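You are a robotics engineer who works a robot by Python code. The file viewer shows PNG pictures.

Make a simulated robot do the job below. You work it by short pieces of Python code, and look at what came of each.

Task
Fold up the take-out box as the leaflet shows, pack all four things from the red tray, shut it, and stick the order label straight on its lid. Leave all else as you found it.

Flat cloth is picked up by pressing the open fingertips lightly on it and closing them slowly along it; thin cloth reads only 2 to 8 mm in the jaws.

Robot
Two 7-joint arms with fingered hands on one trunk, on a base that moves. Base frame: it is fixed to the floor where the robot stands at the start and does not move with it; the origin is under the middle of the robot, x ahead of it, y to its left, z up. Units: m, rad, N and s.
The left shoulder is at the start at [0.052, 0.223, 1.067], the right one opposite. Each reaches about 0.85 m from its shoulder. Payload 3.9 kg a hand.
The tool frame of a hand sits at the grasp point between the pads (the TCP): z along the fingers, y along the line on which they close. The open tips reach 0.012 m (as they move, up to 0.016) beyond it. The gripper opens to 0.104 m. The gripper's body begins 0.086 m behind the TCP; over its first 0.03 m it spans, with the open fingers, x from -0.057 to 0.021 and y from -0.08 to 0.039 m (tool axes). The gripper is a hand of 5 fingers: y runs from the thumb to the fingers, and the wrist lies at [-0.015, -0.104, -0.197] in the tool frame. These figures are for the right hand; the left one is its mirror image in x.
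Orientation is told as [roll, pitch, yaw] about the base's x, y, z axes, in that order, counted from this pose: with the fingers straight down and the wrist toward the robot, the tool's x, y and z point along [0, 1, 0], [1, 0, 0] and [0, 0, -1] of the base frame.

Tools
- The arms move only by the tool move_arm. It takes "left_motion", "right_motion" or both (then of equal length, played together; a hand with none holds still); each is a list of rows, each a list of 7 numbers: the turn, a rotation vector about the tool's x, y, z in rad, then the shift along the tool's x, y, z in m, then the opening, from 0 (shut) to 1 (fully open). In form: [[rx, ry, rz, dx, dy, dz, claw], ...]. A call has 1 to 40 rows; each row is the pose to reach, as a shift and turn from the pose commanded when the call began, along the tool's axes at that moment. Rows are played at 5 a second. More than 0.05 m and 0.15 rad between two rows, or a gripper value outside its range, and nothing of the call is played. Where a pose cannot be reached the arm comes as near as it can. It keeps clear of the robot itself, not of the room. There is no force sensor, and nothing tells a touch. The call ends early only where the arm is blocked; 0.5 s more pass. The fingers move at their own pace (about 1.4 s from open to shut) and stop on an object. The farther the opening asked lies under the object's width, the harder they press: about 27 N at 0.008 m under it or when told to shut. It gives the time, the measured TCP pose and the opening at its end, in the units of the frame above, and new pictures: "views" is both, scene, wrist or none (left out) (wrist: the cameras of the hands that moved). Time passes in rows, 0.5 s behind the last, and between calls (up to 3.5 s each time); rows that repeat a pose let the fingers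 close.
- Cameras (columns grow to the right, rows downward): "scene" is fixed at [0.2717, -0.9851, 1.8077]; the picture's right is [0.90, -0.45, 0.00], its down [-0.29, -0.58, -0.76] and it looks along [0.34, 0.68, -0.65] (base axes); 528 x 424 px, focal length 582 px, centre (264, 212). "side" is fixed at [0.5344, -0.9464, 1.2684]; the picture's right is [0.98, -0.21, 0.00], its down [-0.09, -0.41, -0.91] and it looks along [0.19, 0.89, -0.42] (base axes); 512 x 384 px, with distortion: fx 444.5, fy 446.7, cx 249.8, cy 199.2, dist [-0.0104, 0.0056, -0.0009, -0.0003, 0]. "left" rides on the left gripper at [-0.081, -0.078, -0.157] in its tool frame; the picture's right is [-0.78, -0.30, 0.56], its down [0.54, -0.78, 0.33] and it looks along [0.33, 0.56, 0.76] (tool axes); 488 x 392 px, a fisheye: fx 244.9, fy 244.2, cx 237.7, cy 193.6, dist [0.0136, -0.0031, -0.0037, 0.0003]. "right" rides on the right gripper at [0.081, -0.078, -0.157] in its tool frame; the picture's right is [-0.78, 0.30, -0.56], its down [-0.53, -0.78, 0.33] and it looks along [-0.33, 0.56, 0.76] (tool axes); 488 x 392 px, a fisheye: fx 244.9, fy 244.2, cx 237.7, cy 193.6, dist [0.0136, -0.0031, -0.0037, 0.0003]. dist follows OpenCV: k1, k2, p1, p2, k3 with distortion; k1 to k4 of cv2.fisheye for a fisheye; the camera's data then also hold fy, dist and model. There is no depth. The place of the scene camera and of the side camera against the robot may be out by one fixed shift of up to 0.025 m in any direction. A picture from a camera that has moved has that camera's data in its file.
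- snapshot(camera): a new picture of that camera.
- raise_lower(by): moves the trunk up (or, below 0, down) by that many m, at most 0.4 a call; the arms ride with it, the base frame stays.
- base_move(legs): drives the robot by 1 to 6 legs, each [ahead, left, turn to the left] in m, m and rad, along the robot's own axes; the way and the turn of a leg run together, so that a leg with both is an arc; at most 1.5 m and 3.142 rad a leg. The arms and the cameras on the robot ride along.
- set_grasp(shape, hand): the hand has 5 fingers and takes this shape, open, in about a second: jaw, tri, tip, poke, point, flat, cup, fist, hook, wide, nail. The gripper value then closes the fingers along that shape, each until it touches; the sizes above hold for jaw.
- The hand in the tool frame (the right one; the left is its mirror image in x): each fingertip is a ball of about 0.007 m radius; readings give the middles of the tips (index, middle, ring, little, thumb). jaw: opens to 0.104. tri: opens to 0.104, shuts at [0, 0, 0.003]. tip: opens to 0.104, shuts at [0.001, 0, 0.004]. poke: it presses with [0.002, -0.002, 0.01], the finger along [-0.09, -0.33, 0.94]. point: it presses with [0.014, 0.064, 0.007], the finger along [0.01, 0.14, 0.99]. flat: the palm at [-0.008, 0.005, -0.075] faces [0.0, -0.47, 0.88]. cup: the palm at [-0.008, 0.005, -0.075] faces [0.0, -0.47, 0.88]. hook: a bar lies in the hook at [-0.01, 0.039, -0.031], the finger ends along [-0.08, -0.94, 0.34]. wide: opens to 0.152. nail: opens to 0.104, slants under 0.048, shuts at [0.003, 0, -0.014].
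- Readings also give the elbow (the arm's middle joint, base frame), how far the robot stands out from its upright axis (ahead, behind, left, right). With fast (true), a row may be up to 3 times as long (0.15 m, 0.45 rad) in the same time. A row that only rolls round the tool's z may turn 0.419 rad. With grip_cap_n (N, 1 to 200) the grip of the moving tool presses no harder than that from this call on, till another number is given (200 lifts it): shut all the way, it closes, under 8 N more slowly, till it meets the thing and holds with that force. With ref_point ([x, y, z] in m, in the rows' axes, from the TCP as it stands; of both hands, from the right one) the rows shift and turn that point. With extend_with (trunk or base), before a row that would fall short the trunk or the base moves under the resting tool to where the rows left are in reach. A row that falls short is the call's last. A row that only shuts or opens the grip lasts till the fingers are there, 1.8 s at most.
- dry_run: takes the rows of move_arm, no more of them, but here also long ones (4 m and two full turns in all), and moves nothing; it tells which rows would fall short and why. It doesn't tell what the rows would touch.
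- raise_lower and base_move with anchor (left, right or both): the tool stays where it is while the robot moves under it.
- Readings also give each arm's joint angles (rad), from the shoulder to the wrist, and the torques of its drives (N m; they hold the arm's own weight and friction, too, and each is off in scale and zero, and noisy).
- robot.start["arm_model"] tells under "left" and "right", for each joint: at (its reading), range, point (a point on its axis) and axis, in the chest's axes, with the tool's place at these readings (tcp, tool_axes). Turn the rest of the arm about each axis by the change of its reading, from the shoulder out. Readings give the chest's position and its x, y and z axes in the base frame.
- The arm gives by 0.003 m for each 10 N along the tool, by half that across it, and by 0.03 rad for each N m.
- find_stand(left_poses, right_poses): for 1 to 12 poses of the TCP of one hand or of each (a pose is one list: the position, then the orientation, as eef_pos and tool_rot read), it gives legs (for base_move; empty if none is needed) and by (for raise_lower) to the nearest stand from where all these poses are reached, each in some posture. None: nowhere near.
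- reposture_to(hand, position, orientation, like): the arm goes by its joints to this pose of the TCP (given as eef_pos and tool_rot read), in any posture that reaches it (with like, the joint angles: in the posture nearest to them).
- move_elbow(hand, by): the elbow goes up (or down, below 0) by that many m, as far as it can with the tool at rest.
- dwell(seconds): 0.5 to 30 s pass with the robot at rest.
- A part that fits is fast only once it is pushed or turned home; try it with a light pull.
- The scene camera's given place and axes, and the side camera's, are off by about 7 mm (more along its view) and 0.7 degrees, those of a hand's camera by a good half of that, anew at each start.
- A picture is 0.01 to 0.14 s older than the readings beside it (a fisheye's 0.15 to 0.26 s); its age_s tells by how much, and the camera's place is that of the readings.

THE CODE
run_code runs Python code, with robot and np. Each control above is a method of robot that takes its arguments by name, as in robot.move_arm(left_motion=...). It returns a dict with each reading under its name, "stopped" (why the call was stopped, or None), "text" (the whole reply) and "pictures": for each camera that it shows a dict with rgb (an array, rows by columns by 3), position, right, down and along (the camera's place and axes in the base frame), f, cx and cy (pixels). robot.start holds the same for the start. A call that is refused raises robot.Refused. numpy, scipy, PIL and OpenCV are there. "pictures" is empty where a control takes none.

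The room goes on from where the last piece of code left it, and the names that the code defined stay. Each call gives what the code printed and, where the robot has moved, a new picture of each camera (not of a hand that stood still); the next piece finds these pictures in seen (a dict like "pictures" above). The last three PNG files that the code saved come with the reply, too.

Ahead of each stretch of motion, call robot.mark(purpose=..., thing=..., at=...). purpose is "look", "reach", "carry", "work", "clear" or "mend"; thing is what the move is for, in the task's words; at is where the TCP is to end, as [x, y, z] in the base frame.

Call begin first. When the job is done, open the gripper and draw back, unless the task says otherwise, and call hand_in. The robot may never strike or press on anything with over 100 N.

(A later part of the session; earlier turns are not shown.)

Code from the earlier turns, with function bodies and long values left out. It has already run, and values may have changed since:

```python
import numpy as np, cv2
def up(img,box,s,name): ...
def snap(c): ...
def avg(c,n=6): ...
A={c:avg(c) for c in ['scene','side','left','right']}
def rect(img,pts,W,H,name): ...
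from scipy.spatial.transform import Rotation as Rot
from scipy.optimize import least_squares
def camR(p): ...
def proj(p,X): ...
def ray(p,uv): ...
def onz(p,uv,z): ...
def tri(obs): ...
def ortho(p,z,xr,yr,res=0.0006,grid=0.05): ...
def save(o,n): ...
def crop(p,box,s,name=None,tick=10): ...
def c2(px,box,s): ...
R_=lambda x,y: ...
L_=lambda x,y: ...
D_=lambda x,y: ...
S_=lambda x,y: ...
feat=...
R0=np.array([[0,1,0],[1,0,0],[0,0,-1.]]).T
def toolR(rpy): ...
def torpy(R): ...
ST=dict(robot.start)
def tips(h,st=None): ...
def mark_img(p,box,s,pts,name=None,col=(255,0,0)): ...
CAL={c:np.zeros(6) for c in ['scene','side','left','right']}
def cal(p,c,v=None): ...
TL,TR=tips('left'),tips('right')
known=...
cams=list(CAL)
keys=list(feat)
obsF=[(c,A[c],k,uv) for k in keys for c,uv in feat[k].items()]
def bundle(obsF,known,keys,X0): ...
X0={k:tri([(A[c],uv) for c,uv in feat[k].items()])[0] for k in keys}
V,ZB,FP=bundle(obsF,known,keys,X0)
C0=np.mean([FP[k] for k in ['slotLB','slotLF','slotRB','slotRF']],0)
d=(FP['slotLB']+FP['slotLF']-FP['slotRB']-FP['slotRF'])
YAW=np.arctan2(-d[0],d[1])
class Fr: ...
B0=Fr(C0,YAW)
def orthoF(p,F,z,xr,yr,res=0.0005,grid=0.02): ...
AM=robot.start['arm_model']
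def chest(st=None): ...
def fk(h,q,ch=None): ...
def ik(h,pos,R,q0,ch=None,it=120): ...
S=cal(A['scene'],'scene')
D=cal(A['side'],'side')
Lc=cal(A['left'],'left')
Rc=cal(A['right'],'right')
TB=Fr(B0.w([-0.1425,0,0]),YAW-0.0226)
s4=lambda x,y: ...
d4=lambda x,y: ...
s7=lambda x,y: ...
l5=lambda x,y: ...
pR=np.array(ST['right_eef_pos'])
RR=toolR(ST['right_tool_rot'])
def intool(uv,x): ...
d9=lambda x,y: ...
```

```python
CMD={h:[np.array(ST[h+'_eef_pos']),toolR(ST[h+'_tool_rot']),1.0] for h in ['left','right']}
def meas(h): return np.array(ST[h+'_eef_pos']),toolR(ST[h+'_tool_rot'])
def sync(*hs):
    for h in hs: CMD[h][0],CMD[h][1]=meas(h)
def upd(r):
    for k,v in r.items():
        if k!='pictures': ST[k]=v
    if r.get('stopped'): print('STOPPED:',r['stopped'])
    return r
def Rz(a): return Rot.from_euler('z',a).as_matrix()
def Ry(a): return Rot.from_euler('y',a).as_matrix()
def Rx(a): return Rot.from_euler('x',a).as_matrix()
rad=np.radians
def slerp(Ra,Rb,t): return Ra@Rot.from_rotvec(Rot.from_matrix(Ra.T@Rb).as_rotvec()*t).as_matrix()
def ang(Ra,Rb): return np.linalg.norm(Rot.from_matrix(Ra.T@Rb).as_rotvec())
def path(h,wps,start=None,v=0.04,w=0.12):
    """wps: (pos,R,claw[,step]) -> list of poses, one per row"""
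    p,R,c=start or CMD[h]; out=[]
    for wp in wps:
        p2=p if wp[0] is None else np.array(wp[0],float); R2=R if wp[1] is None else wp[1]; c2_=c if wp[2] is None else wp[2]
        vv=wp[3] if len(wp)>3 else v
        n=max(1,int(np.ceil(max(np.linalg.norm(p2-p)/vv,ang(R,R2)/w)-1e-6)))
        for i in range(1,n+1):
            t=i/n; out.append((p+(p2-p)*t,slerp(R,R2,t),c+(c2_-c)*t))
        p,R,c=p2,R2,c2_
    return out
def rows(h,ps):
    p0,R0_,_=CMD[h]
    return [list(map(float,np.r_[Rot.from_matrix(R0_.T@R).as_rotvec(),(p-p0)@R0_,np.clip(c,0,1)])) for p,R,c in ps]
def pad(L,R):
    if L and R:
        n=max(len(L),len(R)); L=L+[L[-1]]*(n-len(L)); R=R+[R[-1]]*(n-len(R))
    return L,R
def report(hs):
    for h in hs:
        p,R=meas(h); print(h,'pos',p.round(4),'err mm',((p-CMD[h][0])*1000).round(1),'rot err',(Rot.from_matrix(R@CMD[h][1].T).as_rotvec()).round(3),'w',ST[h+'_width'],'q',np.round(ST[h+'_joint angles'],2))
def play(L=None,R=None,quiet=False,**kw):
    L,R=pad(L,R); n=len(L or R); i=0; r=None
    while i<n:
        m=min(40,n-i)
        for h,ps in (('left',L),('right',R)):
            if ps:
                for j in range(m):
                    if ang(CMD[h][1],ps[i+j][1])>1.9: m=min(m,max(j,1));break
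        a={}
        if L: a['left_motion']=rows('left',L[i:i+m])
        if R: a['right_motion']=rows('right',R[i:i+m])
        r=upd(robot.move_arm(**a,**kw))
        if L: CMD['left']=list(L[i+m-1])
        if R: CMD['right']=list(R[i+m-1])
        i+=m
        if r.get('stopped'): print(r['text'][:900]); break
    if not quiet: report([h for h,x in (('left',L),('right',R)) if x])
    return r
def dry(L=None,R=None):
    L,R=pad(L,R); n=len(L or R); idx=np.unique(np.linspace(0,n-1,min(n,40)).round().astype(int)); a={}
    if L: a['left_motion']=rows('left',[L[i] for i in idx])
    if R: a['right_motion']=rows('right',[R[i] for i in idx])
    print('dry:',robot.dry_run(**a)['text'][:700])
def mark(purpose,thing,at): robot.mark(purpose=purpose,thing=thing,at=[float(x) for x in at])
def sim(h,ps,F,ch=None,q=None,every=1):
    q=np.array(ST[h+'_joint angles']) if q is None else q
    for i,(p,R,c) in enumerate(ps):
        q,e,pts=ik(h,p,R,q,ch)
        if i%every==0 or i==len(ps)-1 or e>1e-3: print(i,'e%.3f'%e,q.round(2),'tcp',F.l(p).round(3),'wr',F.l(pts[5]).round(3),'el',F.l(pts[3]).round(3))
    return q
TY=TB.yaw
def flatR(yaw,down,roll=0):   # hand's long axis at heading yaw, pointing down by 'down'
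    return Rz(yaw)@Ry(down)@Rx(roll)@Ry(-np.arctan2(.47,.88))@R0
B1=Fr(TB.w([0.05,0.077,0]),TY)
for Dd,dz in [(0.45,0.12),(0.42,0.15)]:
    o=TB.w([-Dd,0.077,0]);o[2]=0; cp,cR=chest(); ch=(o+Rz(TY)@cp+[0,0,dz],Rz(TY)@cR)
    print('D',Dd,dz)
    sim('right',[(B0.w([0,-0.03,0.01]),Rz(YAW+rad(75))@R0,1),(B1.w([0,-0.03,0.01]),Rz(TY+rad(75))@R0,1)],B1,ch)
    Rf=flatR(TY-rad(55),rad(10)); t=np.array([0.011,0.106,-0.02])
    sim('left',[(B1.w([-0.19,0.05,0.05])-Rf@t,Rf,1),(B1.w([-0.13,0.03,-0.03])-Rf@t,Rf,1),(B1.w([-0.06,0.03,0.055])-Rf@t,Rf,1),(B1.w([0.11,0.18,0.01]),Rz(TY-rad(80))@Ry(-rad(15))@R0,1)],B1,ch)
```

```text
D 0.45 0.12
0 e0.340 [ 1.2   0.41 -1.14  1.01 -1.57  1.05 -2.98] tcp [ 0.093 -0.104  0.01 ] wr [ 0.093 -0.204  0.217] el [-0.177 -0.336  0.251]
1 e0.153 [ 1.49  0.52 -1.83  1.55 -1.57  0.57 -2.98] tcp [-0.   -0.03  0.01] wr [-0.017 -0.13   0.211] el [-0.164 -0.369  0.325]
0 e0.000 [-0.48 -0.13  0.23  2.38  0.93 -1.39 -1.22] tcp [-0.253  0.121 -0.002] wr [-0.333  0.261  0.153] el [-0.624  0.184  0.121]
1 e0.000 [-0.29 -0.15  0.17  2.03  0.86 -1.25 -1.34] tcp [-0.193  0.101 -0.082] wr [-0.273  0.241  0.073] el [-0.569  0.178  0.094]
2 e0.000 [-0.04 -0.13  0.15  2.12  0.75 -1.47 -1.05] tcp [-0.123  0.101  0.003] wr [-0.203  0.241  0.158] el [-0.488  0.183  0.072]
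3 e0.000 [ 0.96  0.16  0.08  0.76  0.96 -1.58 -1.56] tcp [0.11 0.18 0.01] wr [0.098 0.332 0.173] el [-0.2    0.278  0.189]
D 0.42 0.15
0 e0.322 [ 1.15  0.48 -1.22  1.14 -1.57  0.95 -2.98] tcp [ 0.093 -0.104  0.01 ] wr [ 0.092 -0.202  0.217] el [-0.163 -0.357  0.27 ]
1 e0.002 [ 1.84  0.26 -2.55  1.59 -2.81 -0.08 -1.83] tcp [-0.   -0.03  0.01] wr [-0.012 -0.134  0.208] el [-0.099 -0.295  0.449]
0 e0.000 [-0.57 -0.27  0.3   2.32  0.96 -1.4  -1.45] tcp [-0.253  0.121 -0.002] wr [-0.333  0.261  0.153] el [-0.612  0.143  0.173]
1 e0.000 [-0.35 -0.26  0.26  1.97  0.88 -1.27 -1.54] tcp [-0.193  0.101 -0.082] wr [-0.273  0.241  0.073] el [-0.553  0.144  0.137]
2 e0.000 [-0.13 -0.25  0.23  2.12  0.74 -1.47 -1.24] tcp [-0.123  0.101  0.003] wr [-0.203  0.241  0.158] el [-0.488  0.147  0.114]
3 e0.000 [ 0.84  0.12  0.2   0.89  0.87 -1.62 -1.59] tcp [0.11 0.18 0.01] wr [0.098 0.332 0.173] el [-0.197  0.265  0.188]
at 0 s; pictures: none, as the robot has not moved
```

```python
rng=np.random.default_rng(0)
def sols(h,p,R,F,ch=None,n=30,show=8):
    rg=np.array(AM[h]['range']);out=[]
    for i in range(n):
        q0=rng.uniform([-0.5,0,-1.5,0.5,-2.5,-1.8,-2.5],[2,1.5,1.5,2.2,2.5,1.8,2.5])
        q,e,pts=ik(h,p,R,q0,ch,60)
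        if e<1e-3 and all(np.abs(q-o[0]).max()>0.35 for o in out): out.append((q,pts))
    out.sort(key=lambda o:-np.min(np.minimum(o[0]-rg[:,0],rg[:,1]-o[0])))
    for q,pts in out[:show]: print('  ',q.round(2),'wr',F.l(pts[5]).round(3),'el',F.l(pts[3]).round(3))
    return [o[0] for o in out]
Dd,dz=0.45,0.1
o=TB.w([-Dd,0.077,0]);o[2]=0; cp,cR=chest(); ch=(o+Rz(TY)@cp+[0,0,dz],Rz(TY)@cR)
for y in [0,30,60,90]:
    print('right yaw',y); sols('right',B1.w([0,-0.03,0.01]),Rz(TY+rad(y))@R0,B1,ch,show=6)
print('left yaw -60'); sols('left',B1.w([0,0.03,0.01]),Rz(TY+rad(-60))@R0,B1,ch,show=6)
for y in [0,30,60]:
    print(y);sim('right',path('right',[(ST['right_eef_pos'],R0,1),(B1.w([0,-0.03,0.01]),Rz(TY+rad(y))@R0,1)],v=0.03,w=.05),B1,ch,every=100)
```

```text
right yaw 0
   [ 1.35  0.42 -1.68  1.8   0.53 -1.36  1.57] wr [-0.105 -0.045  0.207] el [-0.162 -0.337  0.265]
   [ 0.73  0.25 -0.92  1.8   0.1  -1.57  0.94] wr [-0.105 -0.045  0.207] el [-0.261 -0.288  0.115]
   [ 0.33 -0.37 -0.26  1.8  -0.45 -1.42  0.15] wr [-0.104 -0.045  0.207] el [-0.375 -0.098  0.081]
   [ 0.41 -0.16 -0.44  1.8   2.84  1.51 -2.76] wr [-0.104 -0.045  0.207] el [-0.348 -0.161  0.07 ]
   [ 0.98  0.37 -1.23  1.8  -2.84  1.51 -1.92] wr [-0.104 -0.045  0.207] el [-0.214 -0.325  0.17 ]
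right yaw 30
   [ 1.12  0.53 -1.36  1.8   0.61 -1.1   0.8 ] wr [-0.083 -0.095  0.207] el [-0.205 -0.372  0.215]
   [ 0.74  0.36 -0.86  1.8   0.45 -1.3   0.42] wr [-0.083 -0.095  0.207] el [-0.263 -0.325  0.125]
   [ 1.57  0.5  -1.94  1.8   0.68 -0.83  1.21] wr [-0.083 -0.095  0.207] el [-0.157 -0.364  0.327]
   [ 0.43 -0.11 -0.31  1.8   0.1  -1.47 -0.18] wr [-0.083 -0.095  0.207] el [-0.339 -0.18   0.069]
   [ 0.83  0.42 -0.98  1.8  -2.65  1.25 -2.62] wr [-0.083 -0.095  0.207] el [-0.248 -0.342  0.145]
   [ 2.    0.18 -2.55  1.8  -2.66  0.51 -1.17] wr [-0.083 -0.095  0.207] el [-0.132 -0.269  0.45 ]
right yaw 60
   [ 1.01  0.52 -1.14  1.67  1.02 -1.01 -0.07] wr [-0.039 -0.128  0.207] el [-0.22  -0.371  0.193]
   [ 0.78  0.37 -0.78  1.67  0.87 -1.24 -0.25] wr [-0.039 -0.128  0.207] el [-0.254 -0.329  0.134]
   [ 1.53  0.56 -1.85  1.67  1.22 -0.58  0.21] wr [-0.039 -0.128  0.207] el [-0.167 -0.38   0.316]
   [ 0.58  0.08 -0.39  1.67  0.61 -1.49 -0.53] wr [-0.039 -0.128  0.207] el [-0.293 -0.243  0.088]
   [ 1.85  0.4  -2.32  1.67  1.25 -0.24  0.5 ] wr [-0.039 -0.128  0.207] el [-0.142 -0.336  0.402]
   [ 0.79  0.39 -0.8   1.67 -2.26  1.22  2.9 ] wr [-0.039 -0.128  0.207] el [-0.252 -0.332  0.137]
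right yaw 90
   [ 1.09  0.45 -1.13  1.43  1.46 -1.14 -0.82] wr [ 0.015 -0.134  0.207] el [-0.198 -0.35   0.206]
   [ 1.01  0.41 -1.    1.44 -1.77  1.23  2.31] wr [ 0.015 -0.135  0.207] el [-0.208 -0.339  0.186]
   [ 1.26  0.5  -1.4   1.44 -1.5   0.97  2.33] wr [ 0.015 -0.135  0.207] el [-0.181 -0.362  0.247]
   [ 1.6   0.47 -1.94  1.44 -1.05  0.65  2.2 ] wr [ 0.015 -0.135  0.207] el [-0.151 -0.354  0.335]
   [ 0.75  0.13 -0.46  1.43  0.95 -1.6  -1.  ] wr [ 0.015 -0.134  0.207] el [-0.248 -0.256  0.118]
   [ 0.69 -0.07 -0.2   1.44 -2.45  1.77  1.99] wr [ 0.015 -0.135  0.207] el [-0.264 -0.197  0.106]
left yaw -60
   [ 0.95  0.49 -1.04  1.67  0.99 -1.07 -0.12] wr [-0.039  0.128  0.207] el [-0.228  0.363  0.176]
   [ 0.58  0.07 -0.38  1.67  0.6  -1.5  -0.54] wr [-0.039  0.128  0.207] el [-0.294  0.24   0.087]
   [ 0.7   0.29 -0.64  1.67 -2.35  1.33  2.81] wr [-0.039  0.128  0.207] el [-0.267  0.305  0.115]
   [ 1.94  0.3  -2.49  1.67 -2.1   0.11 -2.3 ] wr [-0.039  0.128  0.207] el [-0.136  0.307  0.431]
   [ 0.51 -0.33  0.02  1.67  0.22 -1.67 -0.94] wr [-0.039  0.128  0.207] el [-0.32   0.118  0.093]
   [ 1.97  0.26 -2.54  1.67  0.71 -0.07  1.21] wr [-0.039  0.128  0.207] el [-0.135  0.296  0.44 ]
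0
0 e0.000 [ 1.92  0.56 -1.32  2.36 -1.79  1.99 -1.21] tcp [-0.127 -0.1    0.288] wr [-0.231 -0.088  0.486] el [-0.168 -0.381  0.44 ]
11 e0.000 [ 1.34  0.42 -1.67  1.8  -2.62  1.37 -1.59] tcp [-0.   -0.03  0.01] wr [-0.104 -0.045  0.207] el [-0.163 -0.337  0.261]
30
0 e0.000 [ 1.92  0.56 -1.32  2.36 -1.79  1.99 -1.21] tcp [-0.127 -0.1    0.288] wr [-0.231 -0.088  0.486] el [-0.168 -0.381  0.44 ]
16 e0.000 [ 1.31  0.55 -1.61  1.8  -2.49  0.99 -2.17] tcp [-0.   -0.03  0.01] wr [-0.083 -0.095  0.207] el [-0.182 -0.376  0.261]
60
0 e0.000 [ 1.92  0.56 -1.32  2.36 -1.79  1.99 -1.21] tcp [-0.127 -0.1    0.288] wr [-0.231 -0.088  0.486] el [-0.168 -0.381  0.44 ]
27 e0.000 [ 1.43  0.58 -1.71  1.67 -1.95  0.66 -2.98] tcp [-0.   -0.03  0.01] wr [-0.039 -0.128  0.207] el [-0.176 -0.385  0.292]
at 0 s; pictures: none, as the robot has not moved
```

```python
mark('reach','take-out box',[0.47,0.13,1.18])
r=upd(robot.base_move(legs=[[0.05,0.0,0.257]]))
r=upd(robot.raise_lower(by=0.1))
sync('left','right')
for k in ['robot x, y, heading','chest position','chest axes','stands out','trunk travel left (down, up)','left_eef_pos','right_eef_pos','right_tool_rot','left_joint angles','right_joint angles']: print(k,ST[k])
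print(TB.l(np.r_[ST['robot x, y, heading'][:2],0]))
```

```text
robot x, y, heading [0.0512, 0.0088, 0.257]
chest position [0.0307, 0.0047, 1.1737]
chest axes [[0.9655, 0.2572, -0.0404], [-0.2575, 0.9663, -0.0023], [0.0385, 0.0126, 0.9992]]
stands out [0.513, 0.374, 0.6, 0.356]
trunk travel left (down, up) [-0.29, 0.102]
left_eef_pos [0.2409, 0.5941, 1.107]
right_eef_pos [0.469, 0.1309, 1.179]
right_tool_rot [0.001, 0.0, 0.261]
left_joint angles [0.206, 1.159, 0.749, 1.92, 1.29, -1.901, 0.058]
right_joint angles [1.998, 0.288, -1.344, 1.768, -1.787, 1.761, -1.71]
[-0.44988535  0.07260658 -0.79127031]
at 4 s; pictures: scene, right, left, side
```

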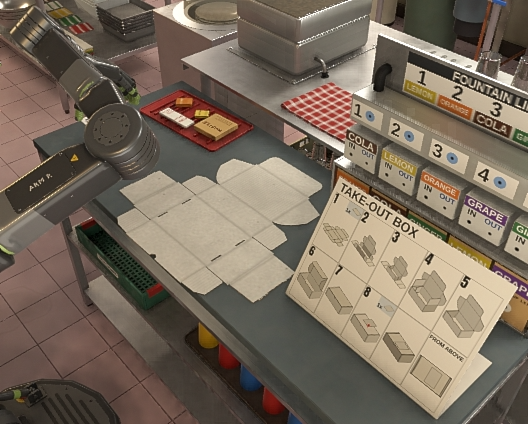

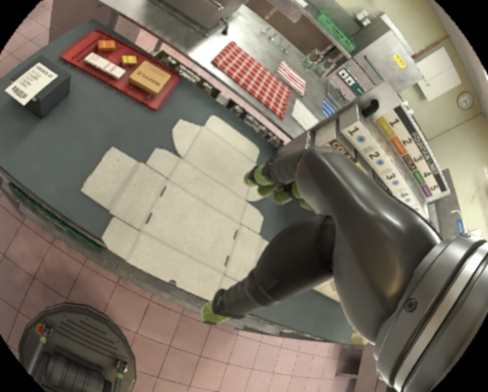

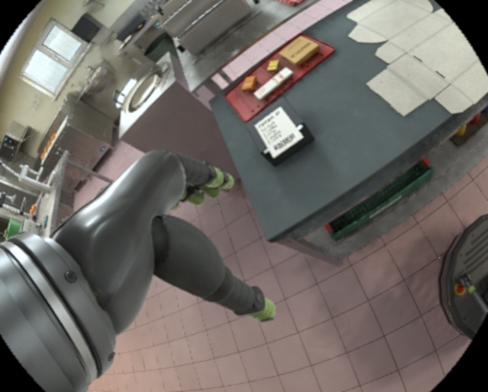

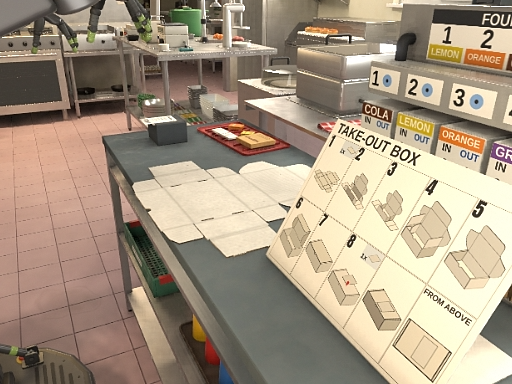

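```python
A2={c:avg(c,4) for c in ['scene','side','left','right']}
def mm(a): return np.array(a,float)/1000
def Hrot(p,ax,a):
    T=np.eye(4);R=Rot.from_rotvec(np.array(ax,float)*a).as_matrix();p=mm(p);T[:3,:3]=R;T[:3,3]=p-R@p;return T
ANG0=dict(F=0,B=0,lid=0,tuck=0,**{k+s:0 for k in ['eF','eB','S','T','I','fl'] for s in 'LR'})
def frames(a):
    a={k:rad(v) for k,v in {**ANG0,**a}.items()};T={'base':np.eye(4)};hz=-1
    T['F']=Hrot([-74.5,0,hz],[0,1,0],a['F']);T['B']=Hrot([75,0,hz],[0,-1,0],a['B'])
    T['lid']=T['B']@Hrot([153,0,hz],[0,-1,0],a['lid']);T['tuck']=T['lid']@Hrot([298,0,hz],[0,-1,0],a['tuck'])
    for s,g in (('L',1),('R',-1)):
        T['eF'+s]=T['F']@Hrot([0,115.5*g,hz],[g,0,0],a['eF'+s]);T['eB'+s]=T['B']@Hrot([0,115.5*g,hz],[g,0,0],a['eB'+s])
        T['S'+s]=Hrot([0,119*g,hz],[g,0,0],a['S'+s]);T['T'+s]=T['S'+s]@Hrot([0,198*g,hz],[g,0,0],a['T'+s]);T['I'+s]=T['T'+s]@Hrot([0,205*g,hz],[g,0,0],a['I'+s])
        T['fl'+s]=T['lid']@Hrot([0,108.5*g,hz],[g,0,0],a['fl'+s])
    return T
POLY={'base':[(-74.5,-119),(-74.5,119),(75,119),(75,-119)],'F':[(-74.5,-115.5),(-153,-115.5),(-153,-10),(-146,-7),(-143,0),(-146,7),(-153,10),(-153,115.5),(-74.5,115.5)],'B':[(75,-115.5),(153,-115.5),(153,115.5),(75,115.5)],
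'lid':[(153,-108.5),(298,-108.5),(298,108.5),(153,108.5)],'tuck':[(298,-103),(355,-103),(367,-98),(372,-86),(372,86),(367,98),(355,103),(298,103)]}
for s,g in (('L',1),('R',-1)):
    for k,P_ in {'eF':[(-77.5,115.5),(-77.5,186),(-135,186),(-148,162),(-151,115.5)],'eB':[(78,115.5),(78,186),(136,186),(149,162),(151,115.5)],'S':[(-75.5,119),(-75.5,198),(76,198),(76,119)],'T':[(-72,198),(-72,205),(72,205),(72,198)],'I':[(-72,205),(-69,281),(69,281),(72,205)],'fl':[(155,108.5),(160,128),(174,145),(217,177.5),(268,177.5),(291,108.5)]}.items():
        POLY[k+s]=[(u,v*g) for u,v in P_]
def bpt(a,k,uvz,T=None):
    T=T or frames(a); p=mm(list(uvz)+[0]*(3-len(uvz))); return T[k][:3,:3]@p+T[k][:3,3]
def boxpolys(F,a):
    T=frames(a); return {k:F.w(np.array([bpt(a,k,p,T) for p in P_])) for k,P_ in POLY.items()}
def overlay(p,F,a,box=None,s=3,name=None,pts=(),only=None,col=(255,0,0)):
    PP=boxpolys(F,a)
    if box is None:
        uv=proj(p,np.vstack(list(PP.values())));H,W=p['rgb'].shape[:2]
        box=(int(max(0,uv[:,0].min()-15)),int(max(0,uv[:,1].min()-15)),int(min(W,uv[:,0].max()+15)),int(min(H,uv[:,1].max()+15)))
    im=crop(p,box,s)
    for k,P_ in PP.items():
        if only is not None and k not in only: continue
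        Q=np.vstack([np.linspace(P_[i],P_[(i+1)%len(P_)],6) for i in range(len(P_))])
        uv=((proj(p,Q)-box[:2]+.5)*s-.5); cv2.polylines(im,[(uv*16).round().astype(np.int32)],True,col,1,cv2.LINE_AA,4)
    for X in pts:
        c=((proj(p,X)-box[:2]+.5)*s-.5).round().astype(int); cv2.drawMarker(im,(int(c[0]),int(c[1])),(0,0,255),0,9,1)
    if name: save(im,name)
    return im
def hcat(ims):
    H=max(i.shape[0] for i in ims); return np.hstack([np.pad(i,((0,H-i.shape[0]),(0,4),(0,0))) for i in ims])
save(hcat([overlay(cal(A2['right'],'right'),B0,{},s=4),overlay(cal(A2['left'],'left'),B0,{},s=4)]),'a.png')
for y in [45,60,75]:
    sim('right',[(B0.w([0,-0.03,0.0]),Rz(YAW+rad(y))@R0,1),(B1.w([0,-0.03,0.0]),Rz(TY+rad(y))@R0,1)],B1,q=np.array([1.01,.52,-1.14,1.67,1.02,-1.01,-.07]))
```

```text
0 e0.000 [ 1.02  0.44 -1.1   1.18  1.16 -0.9  -0.24] tcp [ 0.093 -0.104  0.   ] wr [ 0.032 -0.19   0.197] el [-0.224 -0.351  0.22 ]
1 e0.000 [ 0.92  0.46 -1.18  1.59  0.82 -0.98  0.24] tcp [-0.   -0.03  0.  ] wr [-0.063 -0.114  0.197] el [-0.244 -0.358  0.196]
0 e0.000 [ 1.07  0.4  -1.1   1.02  1.42 -0.96 -0.68] tcp [ 0.093 -0.104  0.   ] wr [ 0.056 -0.203  0.197] el [-0.212 -0.339  0.229]
1 e0.000 [ 0.98  0.47 -1.22  1.5   1.11 -0.92 -0.15] tcp [-0.   -0.03  0.  ] wr [-0.039 -0.128  0.197] el [-0.234 -0.36   0.21 ]
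0 e0.000 [ 1.12  0.32 -1.09  0.82  1.59 -1.11 -1.08] tcp [ 0.093 -0.104  0.   ] wr [ 0.083 -0.209  0.197] el [-0.198 -0.314  0.24 ]
1 e0.000 [ 1.01  0.44 -1.21  1.38  1.36 -0.97 -0.57] tcp [-0.   -0.03  0.  ] wr [-0.013 -0.135  0.197] el [-0.225 -0.35   0.216]
at 4 s; pictures: a.png
```

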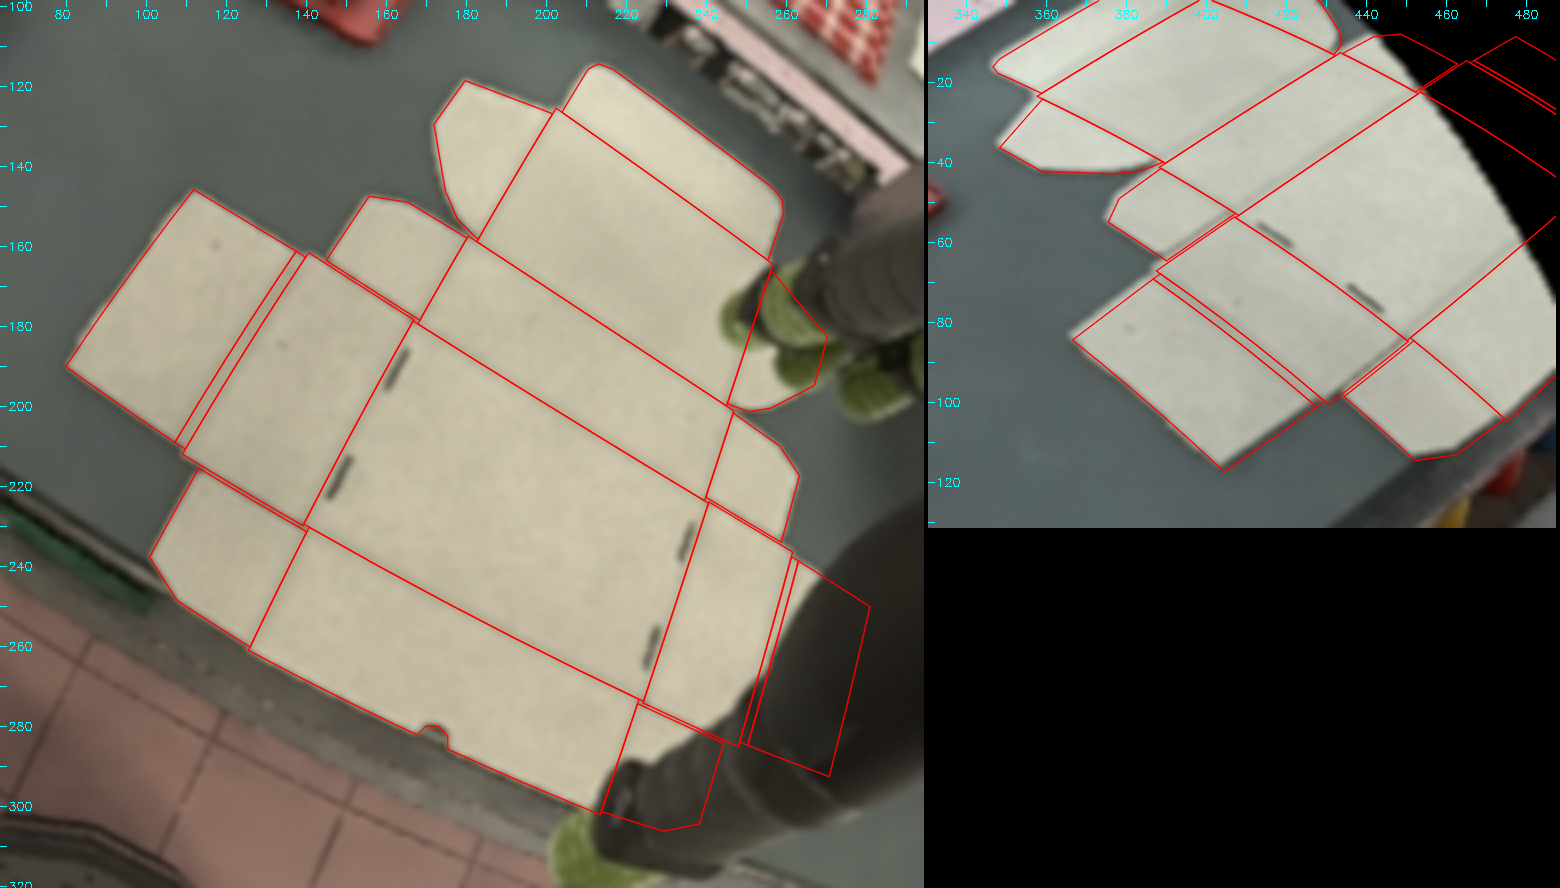

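```python
def pinR(h,F,yaw=75,lean=12):
    g=1 if h=='right' else -1
    return F.R@Rz(g*rad(yaw))@Rx(-g*rad(lean))@Ry(-rad(0.8))@R0
Rp=pinR('right',B0); print((B0.R.T@Rp).round(3))
pinP=np.array([0.003,-0.025,0])
print((np.array(ST['right_fingertips'])@(B0.R.T@Rp).T+pinP).round(4))
q=sim('right',[(B0.w(pinP+[0,0,0.07]),Rp,1)],B1,q=np.array([1.01,.52,-1.14,1.67,1.02,-1.01,-.07]))
mark('reach','take-out box',B0.w(pinP+[0,0,0.009]))
r=upd(robot.reposture_to(hand='right',position=B0.w(pinP+[0,0,0.07]).tolist(),orientation=torpy(Rp).tolist(),like=q.tolist()))
CMD['right']=[B0.w(pinP+[0,0,0.07]),Rp,1.0]; report(['right']); print(ST['time'],ST['right_joint torques'],ST['right_fingertips'],ST['chest position'])
PH=avg('right',4)
r=play(R=path('right',[(B0.w(pinP+[0,0,0.022]),None,None,0.03),(B0.w(pinP+[0,0,0.009]),None,None,0.005)]))
print(ST['right_joint torques'],ST['right_fingertips'],B0.l(tips('right')).round(4))
overlay(cal(PH,'right'),B0,{},s=2,name='a.png')
```

```text
[[-0.945  0.256  0.204]
 [ 0.253  0.967 -0.04 ]
 [-0.208  0.014 -0.978]]
[[ 0.0125  0.033  -0.0034]
 [ 0.0295  0.0289 -0.0004]
 [ 0.0449  0.0256  0.0068]
 [ 0.0549  0.0203  0.0288]
 [-0.0121 -0.0821 -0.0028]]
0 e0.000 [ 1.15  0.47 -1.11  1.21  1.43 -1.02 -0.85] tcp [ 0.096 -0.099  0.07 ] wr [ 0.045 -0.197  0.265] el [-0.209 -0.361  0.255]
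right pos [0.6511 0.0697 0.8605] err mm [-0.3 -0.7 -0.8] rot err [ 0.001 -0.001  0.002] w 0.1037 q [ 1.12  0.46 -1.06  1.22  1.4  -1.04 -0.86]
8.8 [15.32, 2.31, 6.09, 5.27, 0.49, 0.73, 0.05] [[0.0064, 0.0585, 0.0029], [-0.0113, 0.0589, 0.0036], [-0.0282, 0.0597, -0.0001], [-0.0435, 0.0575, -0.0194], [0.0004, -0.0591, 0.002]] [0.0316, 0.0034, 1.1763]
right pos [0.6517 0.071  0.8027] err mm [0.3 0.6 2.4] rot err [ 0.001 -0.002 -0.002] w 0.1038 q [ 1.05  0.42 -1.09  1.11  1.41 -0.94 -0.96]
[13.73, 1.54, 4.58, 4.47, 0.31, 0.55, 0.01] [[0.0062, 0.0591, 0.003], [-0.0113, 0.0589, 0.0036], [-0.0282, 0.0597, -0.0001], [-0.0435, 0.0575, -0.0194], [0.0002, -0.0603, 0.0021]] [[ 0.0135  0.0341  0.0081]
 [ 0.0301  0.0294  0.0112]
 [ 0.0455  0.026   0.0183]
 [ 0.0554  0.0208  0.0404]
 [-0.0118 -0.0828  0.0084]]
at 10 s; pictures: scene, right, side, a.png
```

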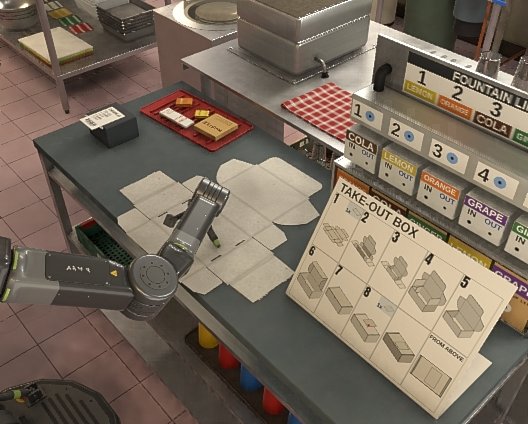

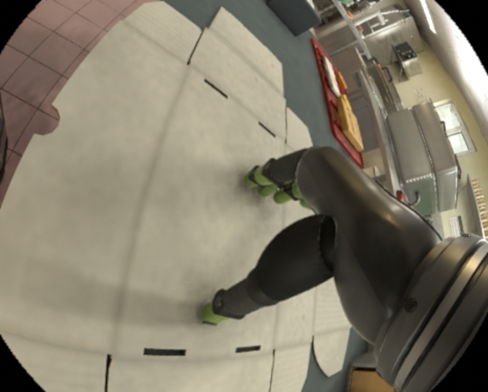

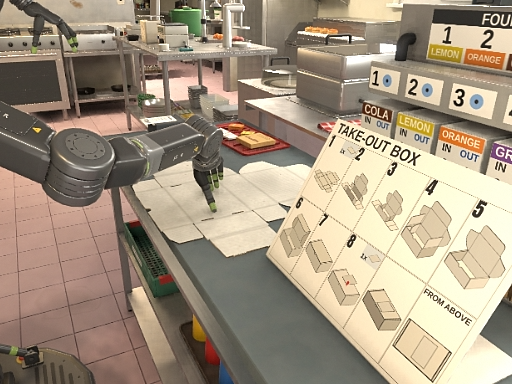

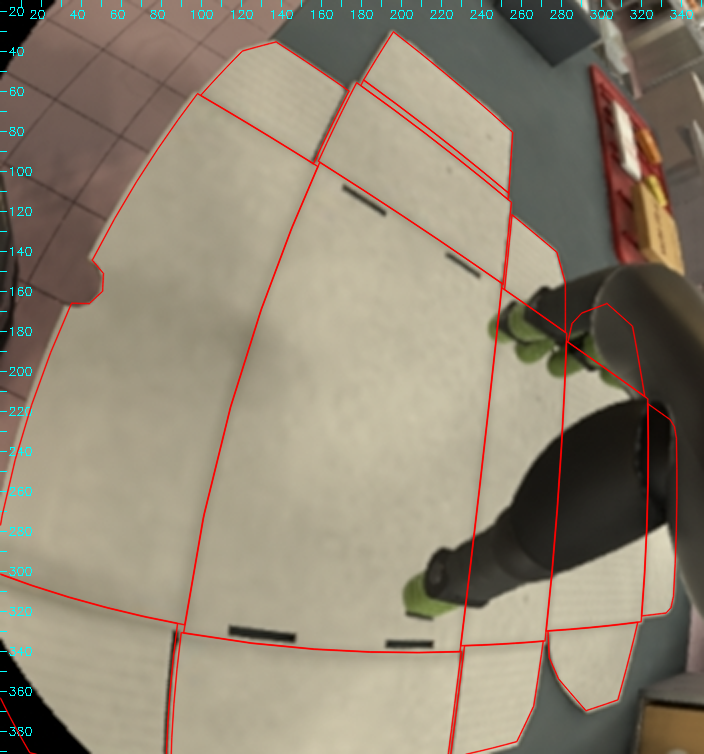

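```python
B1=Fr(TB.w([0.05,0.072,0]),TY)
mark('work','take-out box',B1.w(pinP+[0,0,0.009]))
P_=path('right',[(B1.w(pinP+[0,0,0.009]),pinR('right',B1),None,0.018)])
r=play(R=P_)
r=upd(robot.set_grasp(shape='flat',hand='left'))
print(ST['left_fingertips'],ST['left_width'],B1.l(tips('right')).round(4))
def look(F,a,cams_=('scene','side','right'),s=None,name='a.png',pts=(),only=None):
    global PIC
    PIC={c:cal(avg(c,3),c) for c in cams_}
    ims=[overlay(PIC[c],F,a,s=s or (3 if c in('scene','side') else 2),pts=pts,only=only) for c in cams_]
    save(hcat(ims),name)
look(B1,{},('scene','right'))
crop(avg('left',2),(0,0,488,392),2,'b.png')
```

```text
right pos [0.5442 0.1141 0.8012] err mm [0.3 1.2 0.9] rot err [-0.002  0.     0.001] w 0.0939 q [ 0.95  0.48 -1.17  1.56  1.07 -0.92 -0.46]
[[-0.0109, 0.0927, -0.0211], [0.0108, 0.1017, -0.0141], [0.0313, 0.0956, -0.0216], [0.0541, 0.0729, -0.0329], [-0.0466, 0.053, -0.045]] 0.096 [[ 0.0119  0.0343  0.0068]
 [ 0.0296  0.0298  0.0095]
 [ 0.045   0.0265  0.0167]
 [ 0.055   0.0214  0.0387]
 [-0.0111 -0.0804  0.0085]]
at 15 s; pictures: scene, right, left, side, a.png, b.png
```

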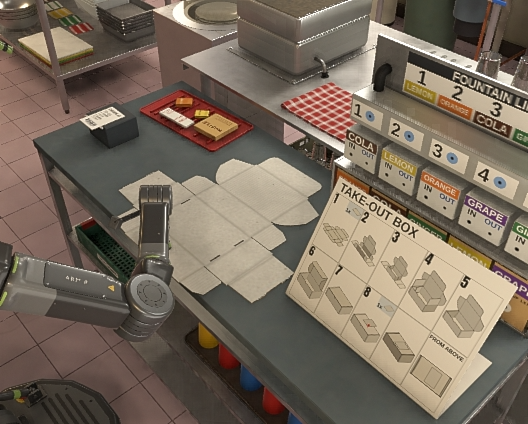

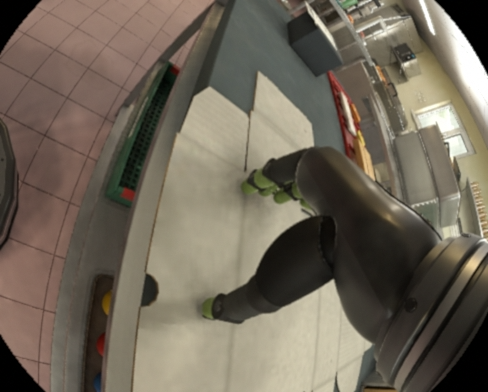

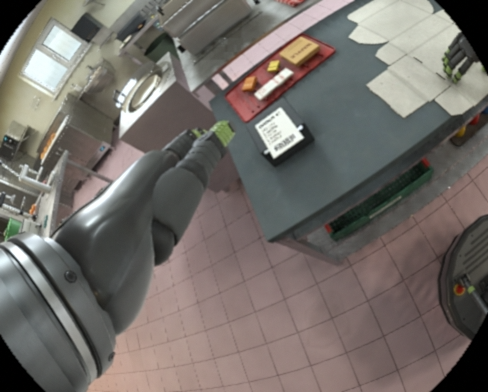

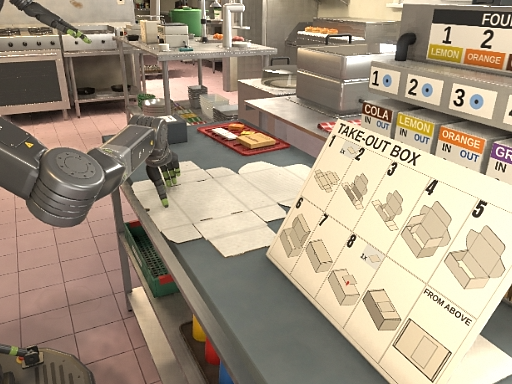

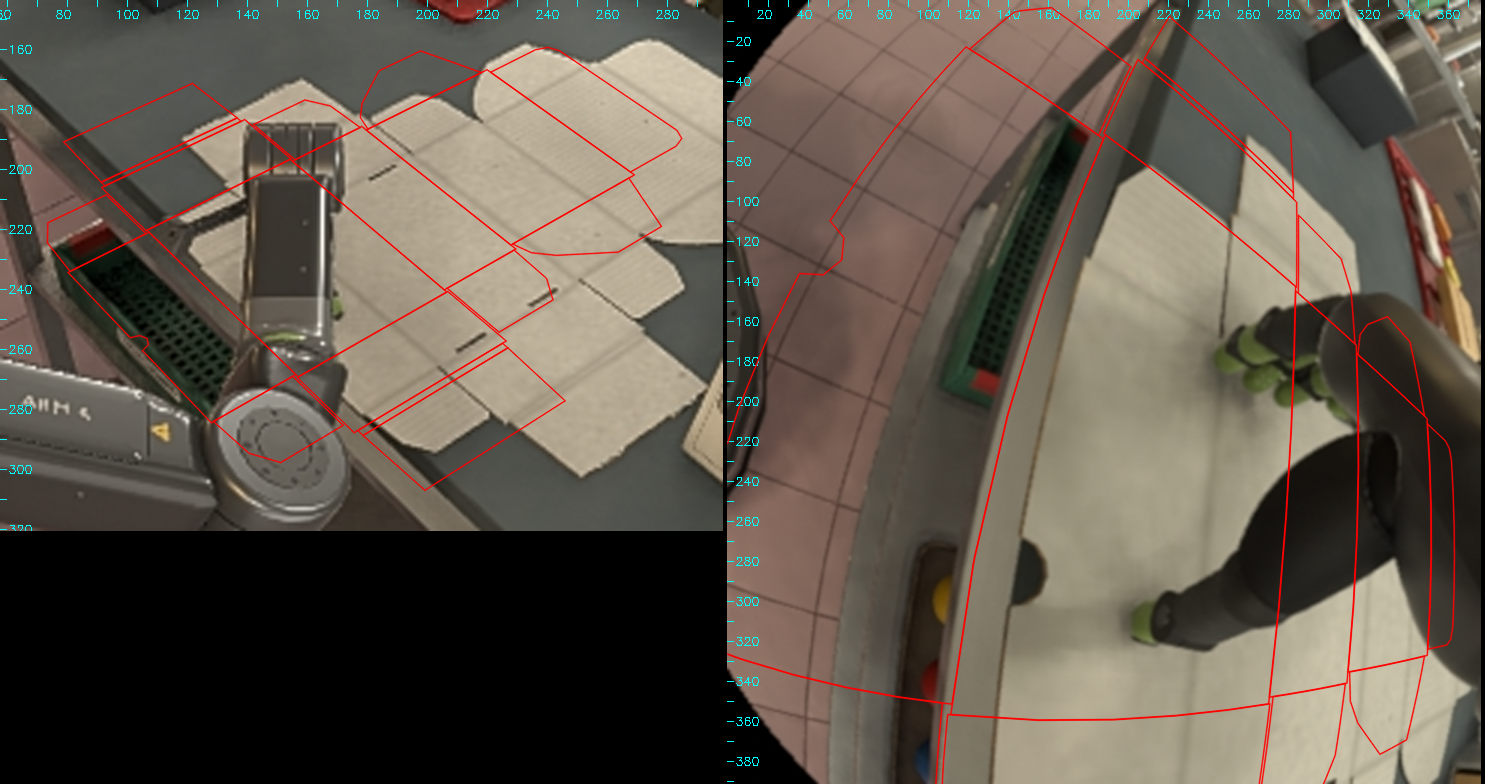

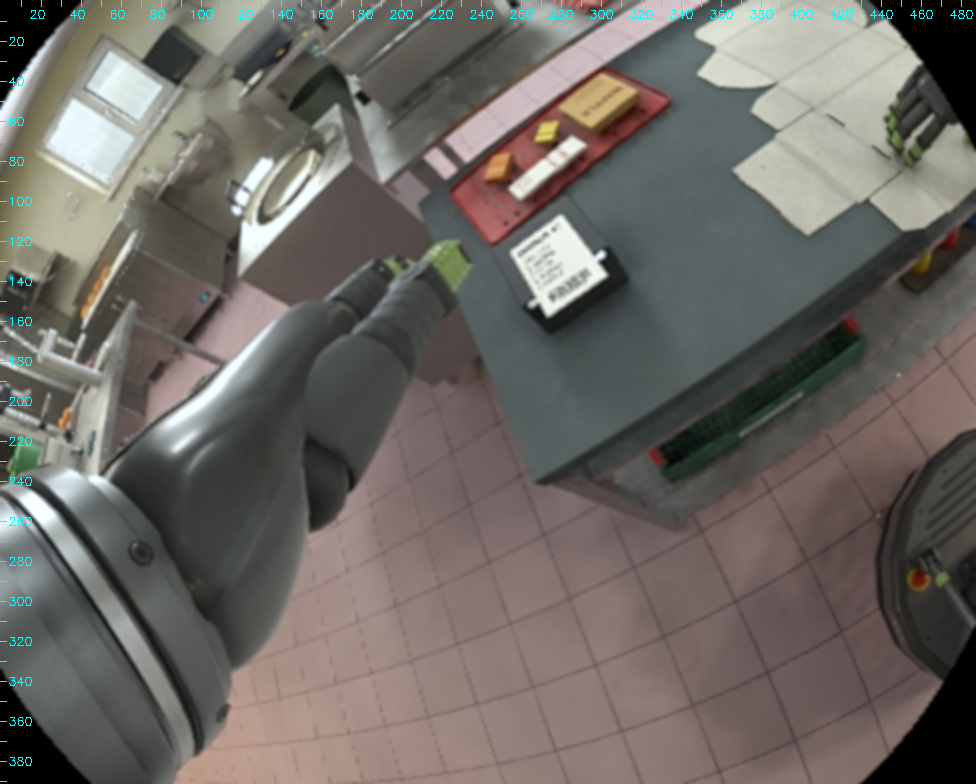

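```python
p=cal(avg('right',4),'right'); print(B0.l(p['position']))
save(hcat([overlay(cal(avg('scene',3),'scene'),B0,{},s=3),overlay(p,B0,{},s=2)]),'a.png')
save(orthoF(p,B0,0,(-0.2,-0.04),(-0.15,0.32),0.0004,0.01*2),'b.png')
```

```text
[-0.21746027  0.0046112   0.14438311]
at 17 s; pictures: a.png, b.png
```

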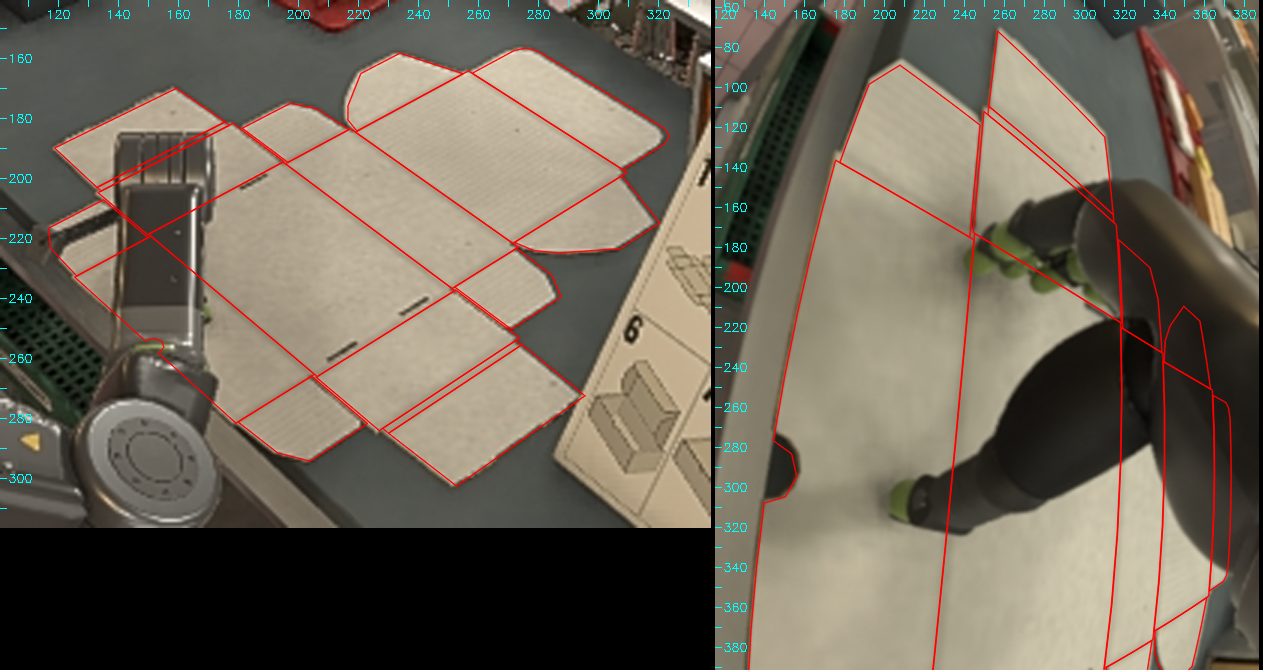

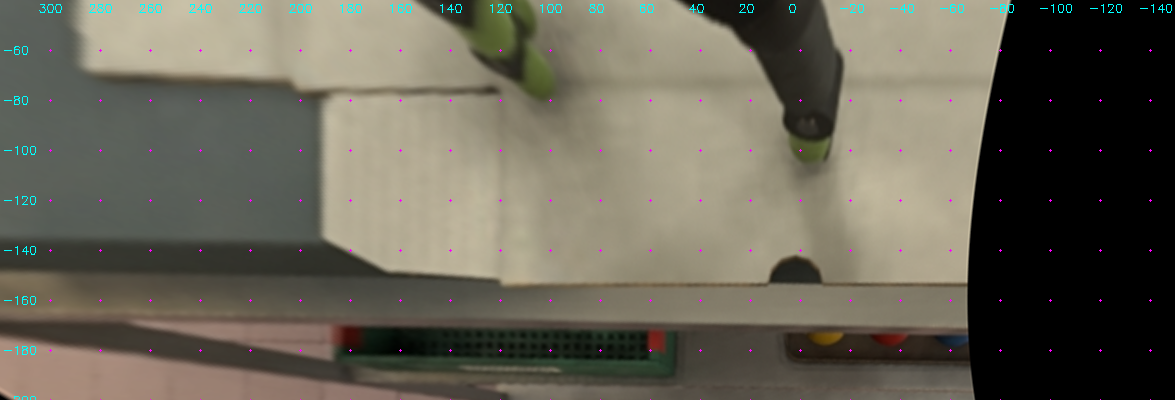

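```python
def slotc(p,c,F,uv0,z=0):
    pc=cal(p,c);res=0.00025
    xr=(uv0[0]-0.026,uv0[0]+0.026);yr=(uv0[1]-0.012,uv0[1]+0.012)
    o=orthoF(pc,F,z,xr,yr,res,0).astype(float).mean(2)
    w=np.clip(np.median(o)*0.85-o,0,None); 
    n,lab=cv2.connectedComponents((w>0).astype(np.uint8))
    if n<2: return None
    k=1+np.argmax([w[lab==i].sum() for i in range(1,n)]); w=w*(lab==k)
    r_,c_=np.indices(o.shape); u=xr[1]-res*(w*r_).sum()/w.sum(); v=yr[1]-res*(w*c_).sum()/w.sum()
    return proj(pc,F.w([u,v,z])),(round(u*1000,1),round(v*1000,1))
SL={'slotLB':(.0393,.1122),'slotLF':(-.0393,.1122),'slotRB':(.0393,-.1122),'slotRF':(-.0393,-.1122)}
obs2=[o for o in obsF if not(o[2] in SL and o[0] in('left','right'))]
for c,pp,ks in [('right',A['right'],SL),('left',A['left'],SL),('right',A2['right'],SL),('left',A2['left'],['slotLB','slotLF']),('right',PH,SL)]:
    for k in ks:
        s=slotc(pp,c,B0,SL[k]); print(c,k,s[1]); obs2.append((c,pp,k,s[0]))
pn=avg('right',3)
a2=lambda x,y,b,s:c2((x+.5,y+.5),b,s)
crop(pn,(130,50,330,200),5,'a.png');crop(PH,(80,10,300,130),5,'b.png')
```

```text
right slotLB (np.float64(40.2), np.float64(112.7))
right slotLF (np.float64(-38.9), np.float64(112.6))
right slotRB (np.float64(39.9), np.float64(-112.0))
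right slotRF (np.float64(-39.0), np.float64(-112.1))
left slotLB (np.float64(39.1), np.float64(112.3))
left slotLF (np.float64(-38.4), np.float64(112.1))
left slotRB (np.float64(40.0), np.float64(-112.0))
left slotRF (np.float64(-38.0), np.float64(-111.7))
right slotLB (np.float64(39.4), np.float64(113.3))
right slotLF (np.float64(-39.8), np.float64(113.0))
right slotRB (np.float64(39.2), np.float64(-112.4))
right slotRF (np.float64(-38.7), np.float64(-112.5))
left slotLB (np.float64(42.7), np.float64(112.6))
left slotLF (np.float64(-34.8), np.float64(112.5))
right slotLB (np.float64(38.2), np.float64(112.9))
right slotLF (np.float64(-40.6), np.float64(112.8))
right slotRB (np.float64(39.3), np.float64(-114.6))
right slotRF (np.float64(-40.0), np.float64(-114.7))
at 19 s; pictures: a.png, b.png
```

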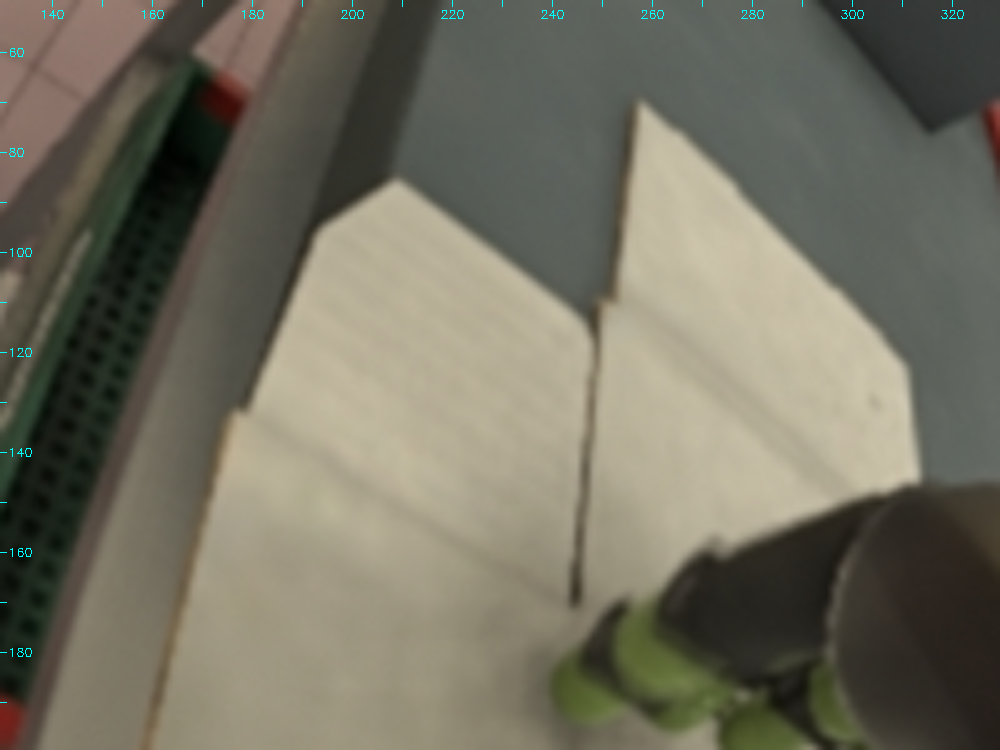

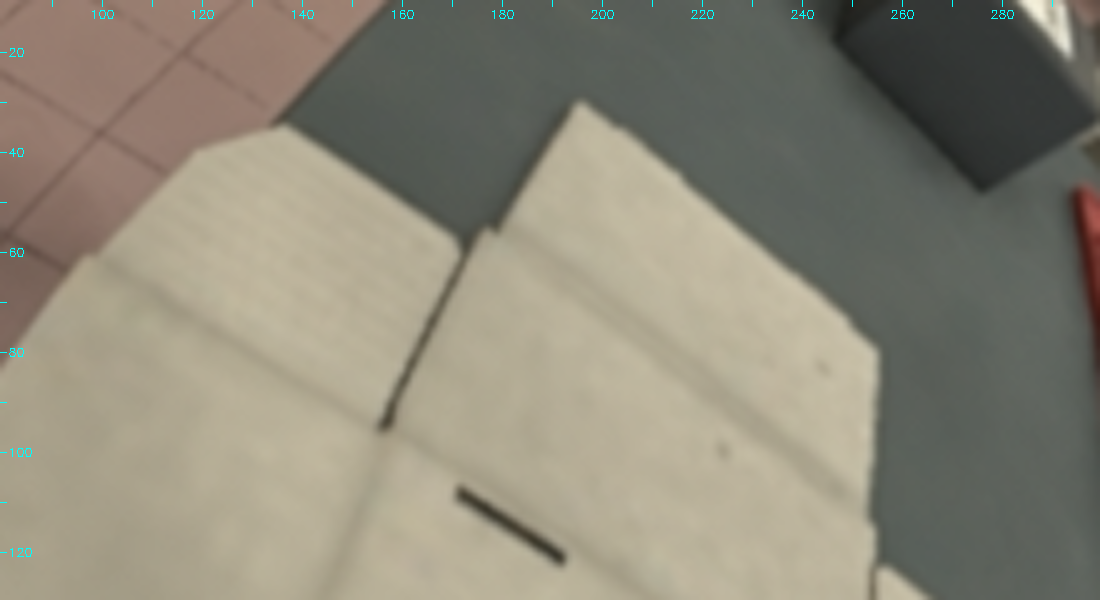

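```python
n_=lambda x,y:a2(x,y,(130,50),5); h_=lambda x,y:a2(x,y,(80,10),5)
obs2+=[('right',pn,'LtipF',n_(638,98)),('right',pn,'LtipB',n_(908,366)),('right',pn,'earLF',n_(398,177)),('right',PH,'LtipF',h_(580,99)),('right',PH,'LtipB',h_(879,352)),('right',PH,'earLF',h_(288,122))]
V,ZB,FP=bundle(obs2,known,keys,FP); CAL.update(V)
for c in cams: print(c,CAL[c].round(4))
C0=np.mean([FP[k] for k in SL],0)
d=(FP['slotLB']+FP['slotLF']-FP['slotRB']-FP['slotRF']); YAW=np.arctan2(-d[0],d[1]); print(C0,YAW,np.linalg.norm(d)/2)
B0=Fr(C0,YAW)
for k in FP: print(k,B0.l(FP[k]).round(4))
for c,p,k,uv in obs2:
    e=proj(cal(p,c),FP[k])-uv
    if np.abs(e).max()>0.6: print(c,k,e.round(1))
print(B0.l(tips('right')).round(4))
```

```text
cost 57.2577977272863 156 z 0.7929134592796767 0.0006095284577215256 [0.00048405 0.00059483]
scene [ 0.0125 -0.0038  0.0061  0.0012 -0.0021 -0.0038]
side [ 0.0119 -0.0015  0.004  -0.0008  0.0076  0.0075]
left [-0.0006  0.0016 -0.0004 -0.0094 -0.0042 -0.0026]
right [-0.0009 -0.0003  0.0048  0.0054 -0.0019 -0.0014]
[0.640572   0.09200547 0.79291346] 0.2806218313784218 0.22485002888061323
slotLB [0.039  0.1124 0.    ]
slotLF [-0.039   0.1124  0.    ]
slotRB [ 0.039  -0.1124  0.    ]
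slotRF [-0.039  -0.1125  0.    ]
LtipF [-0.0692  0.2804  0.    ]
LtipB [0.0686 0.2803 0.    ]
RtipF [-0.0679 -0.2798  0.    ]
flapL [0.266  0.1764 0.    ]
flapR [ 0.2642 -0.1743  0.    ]
earLF [-0.1344  0.1873  0.    ]
earRF [-0.1334 -0.186   0.    ]
right LtipF [-0.9  0. ]
scene LtipB [-0.6 -0.4]
right earLF [-1.2  0.2]
right slotRF [0.7 0. ]
left slotLF [0.8 0.6]
right LtipF [0.  1.1]
right LtipB [-0.1  1.3]
right earLF [-0.5  1.4]
right LtipF [-0.1 -0.6]
right earLF [ 0.  -0.7]
[[-0.0769  0.106   0.0052]
 [-0.0594  0.1011  0.0079]
 [-0.044   0.0975  0.015 ]
 [-0.0341  0.0921  0.0371]
 [-0.1025 -0.0082  0.0069]]
at 19 s; pictures: none, as the robot has not moved
```

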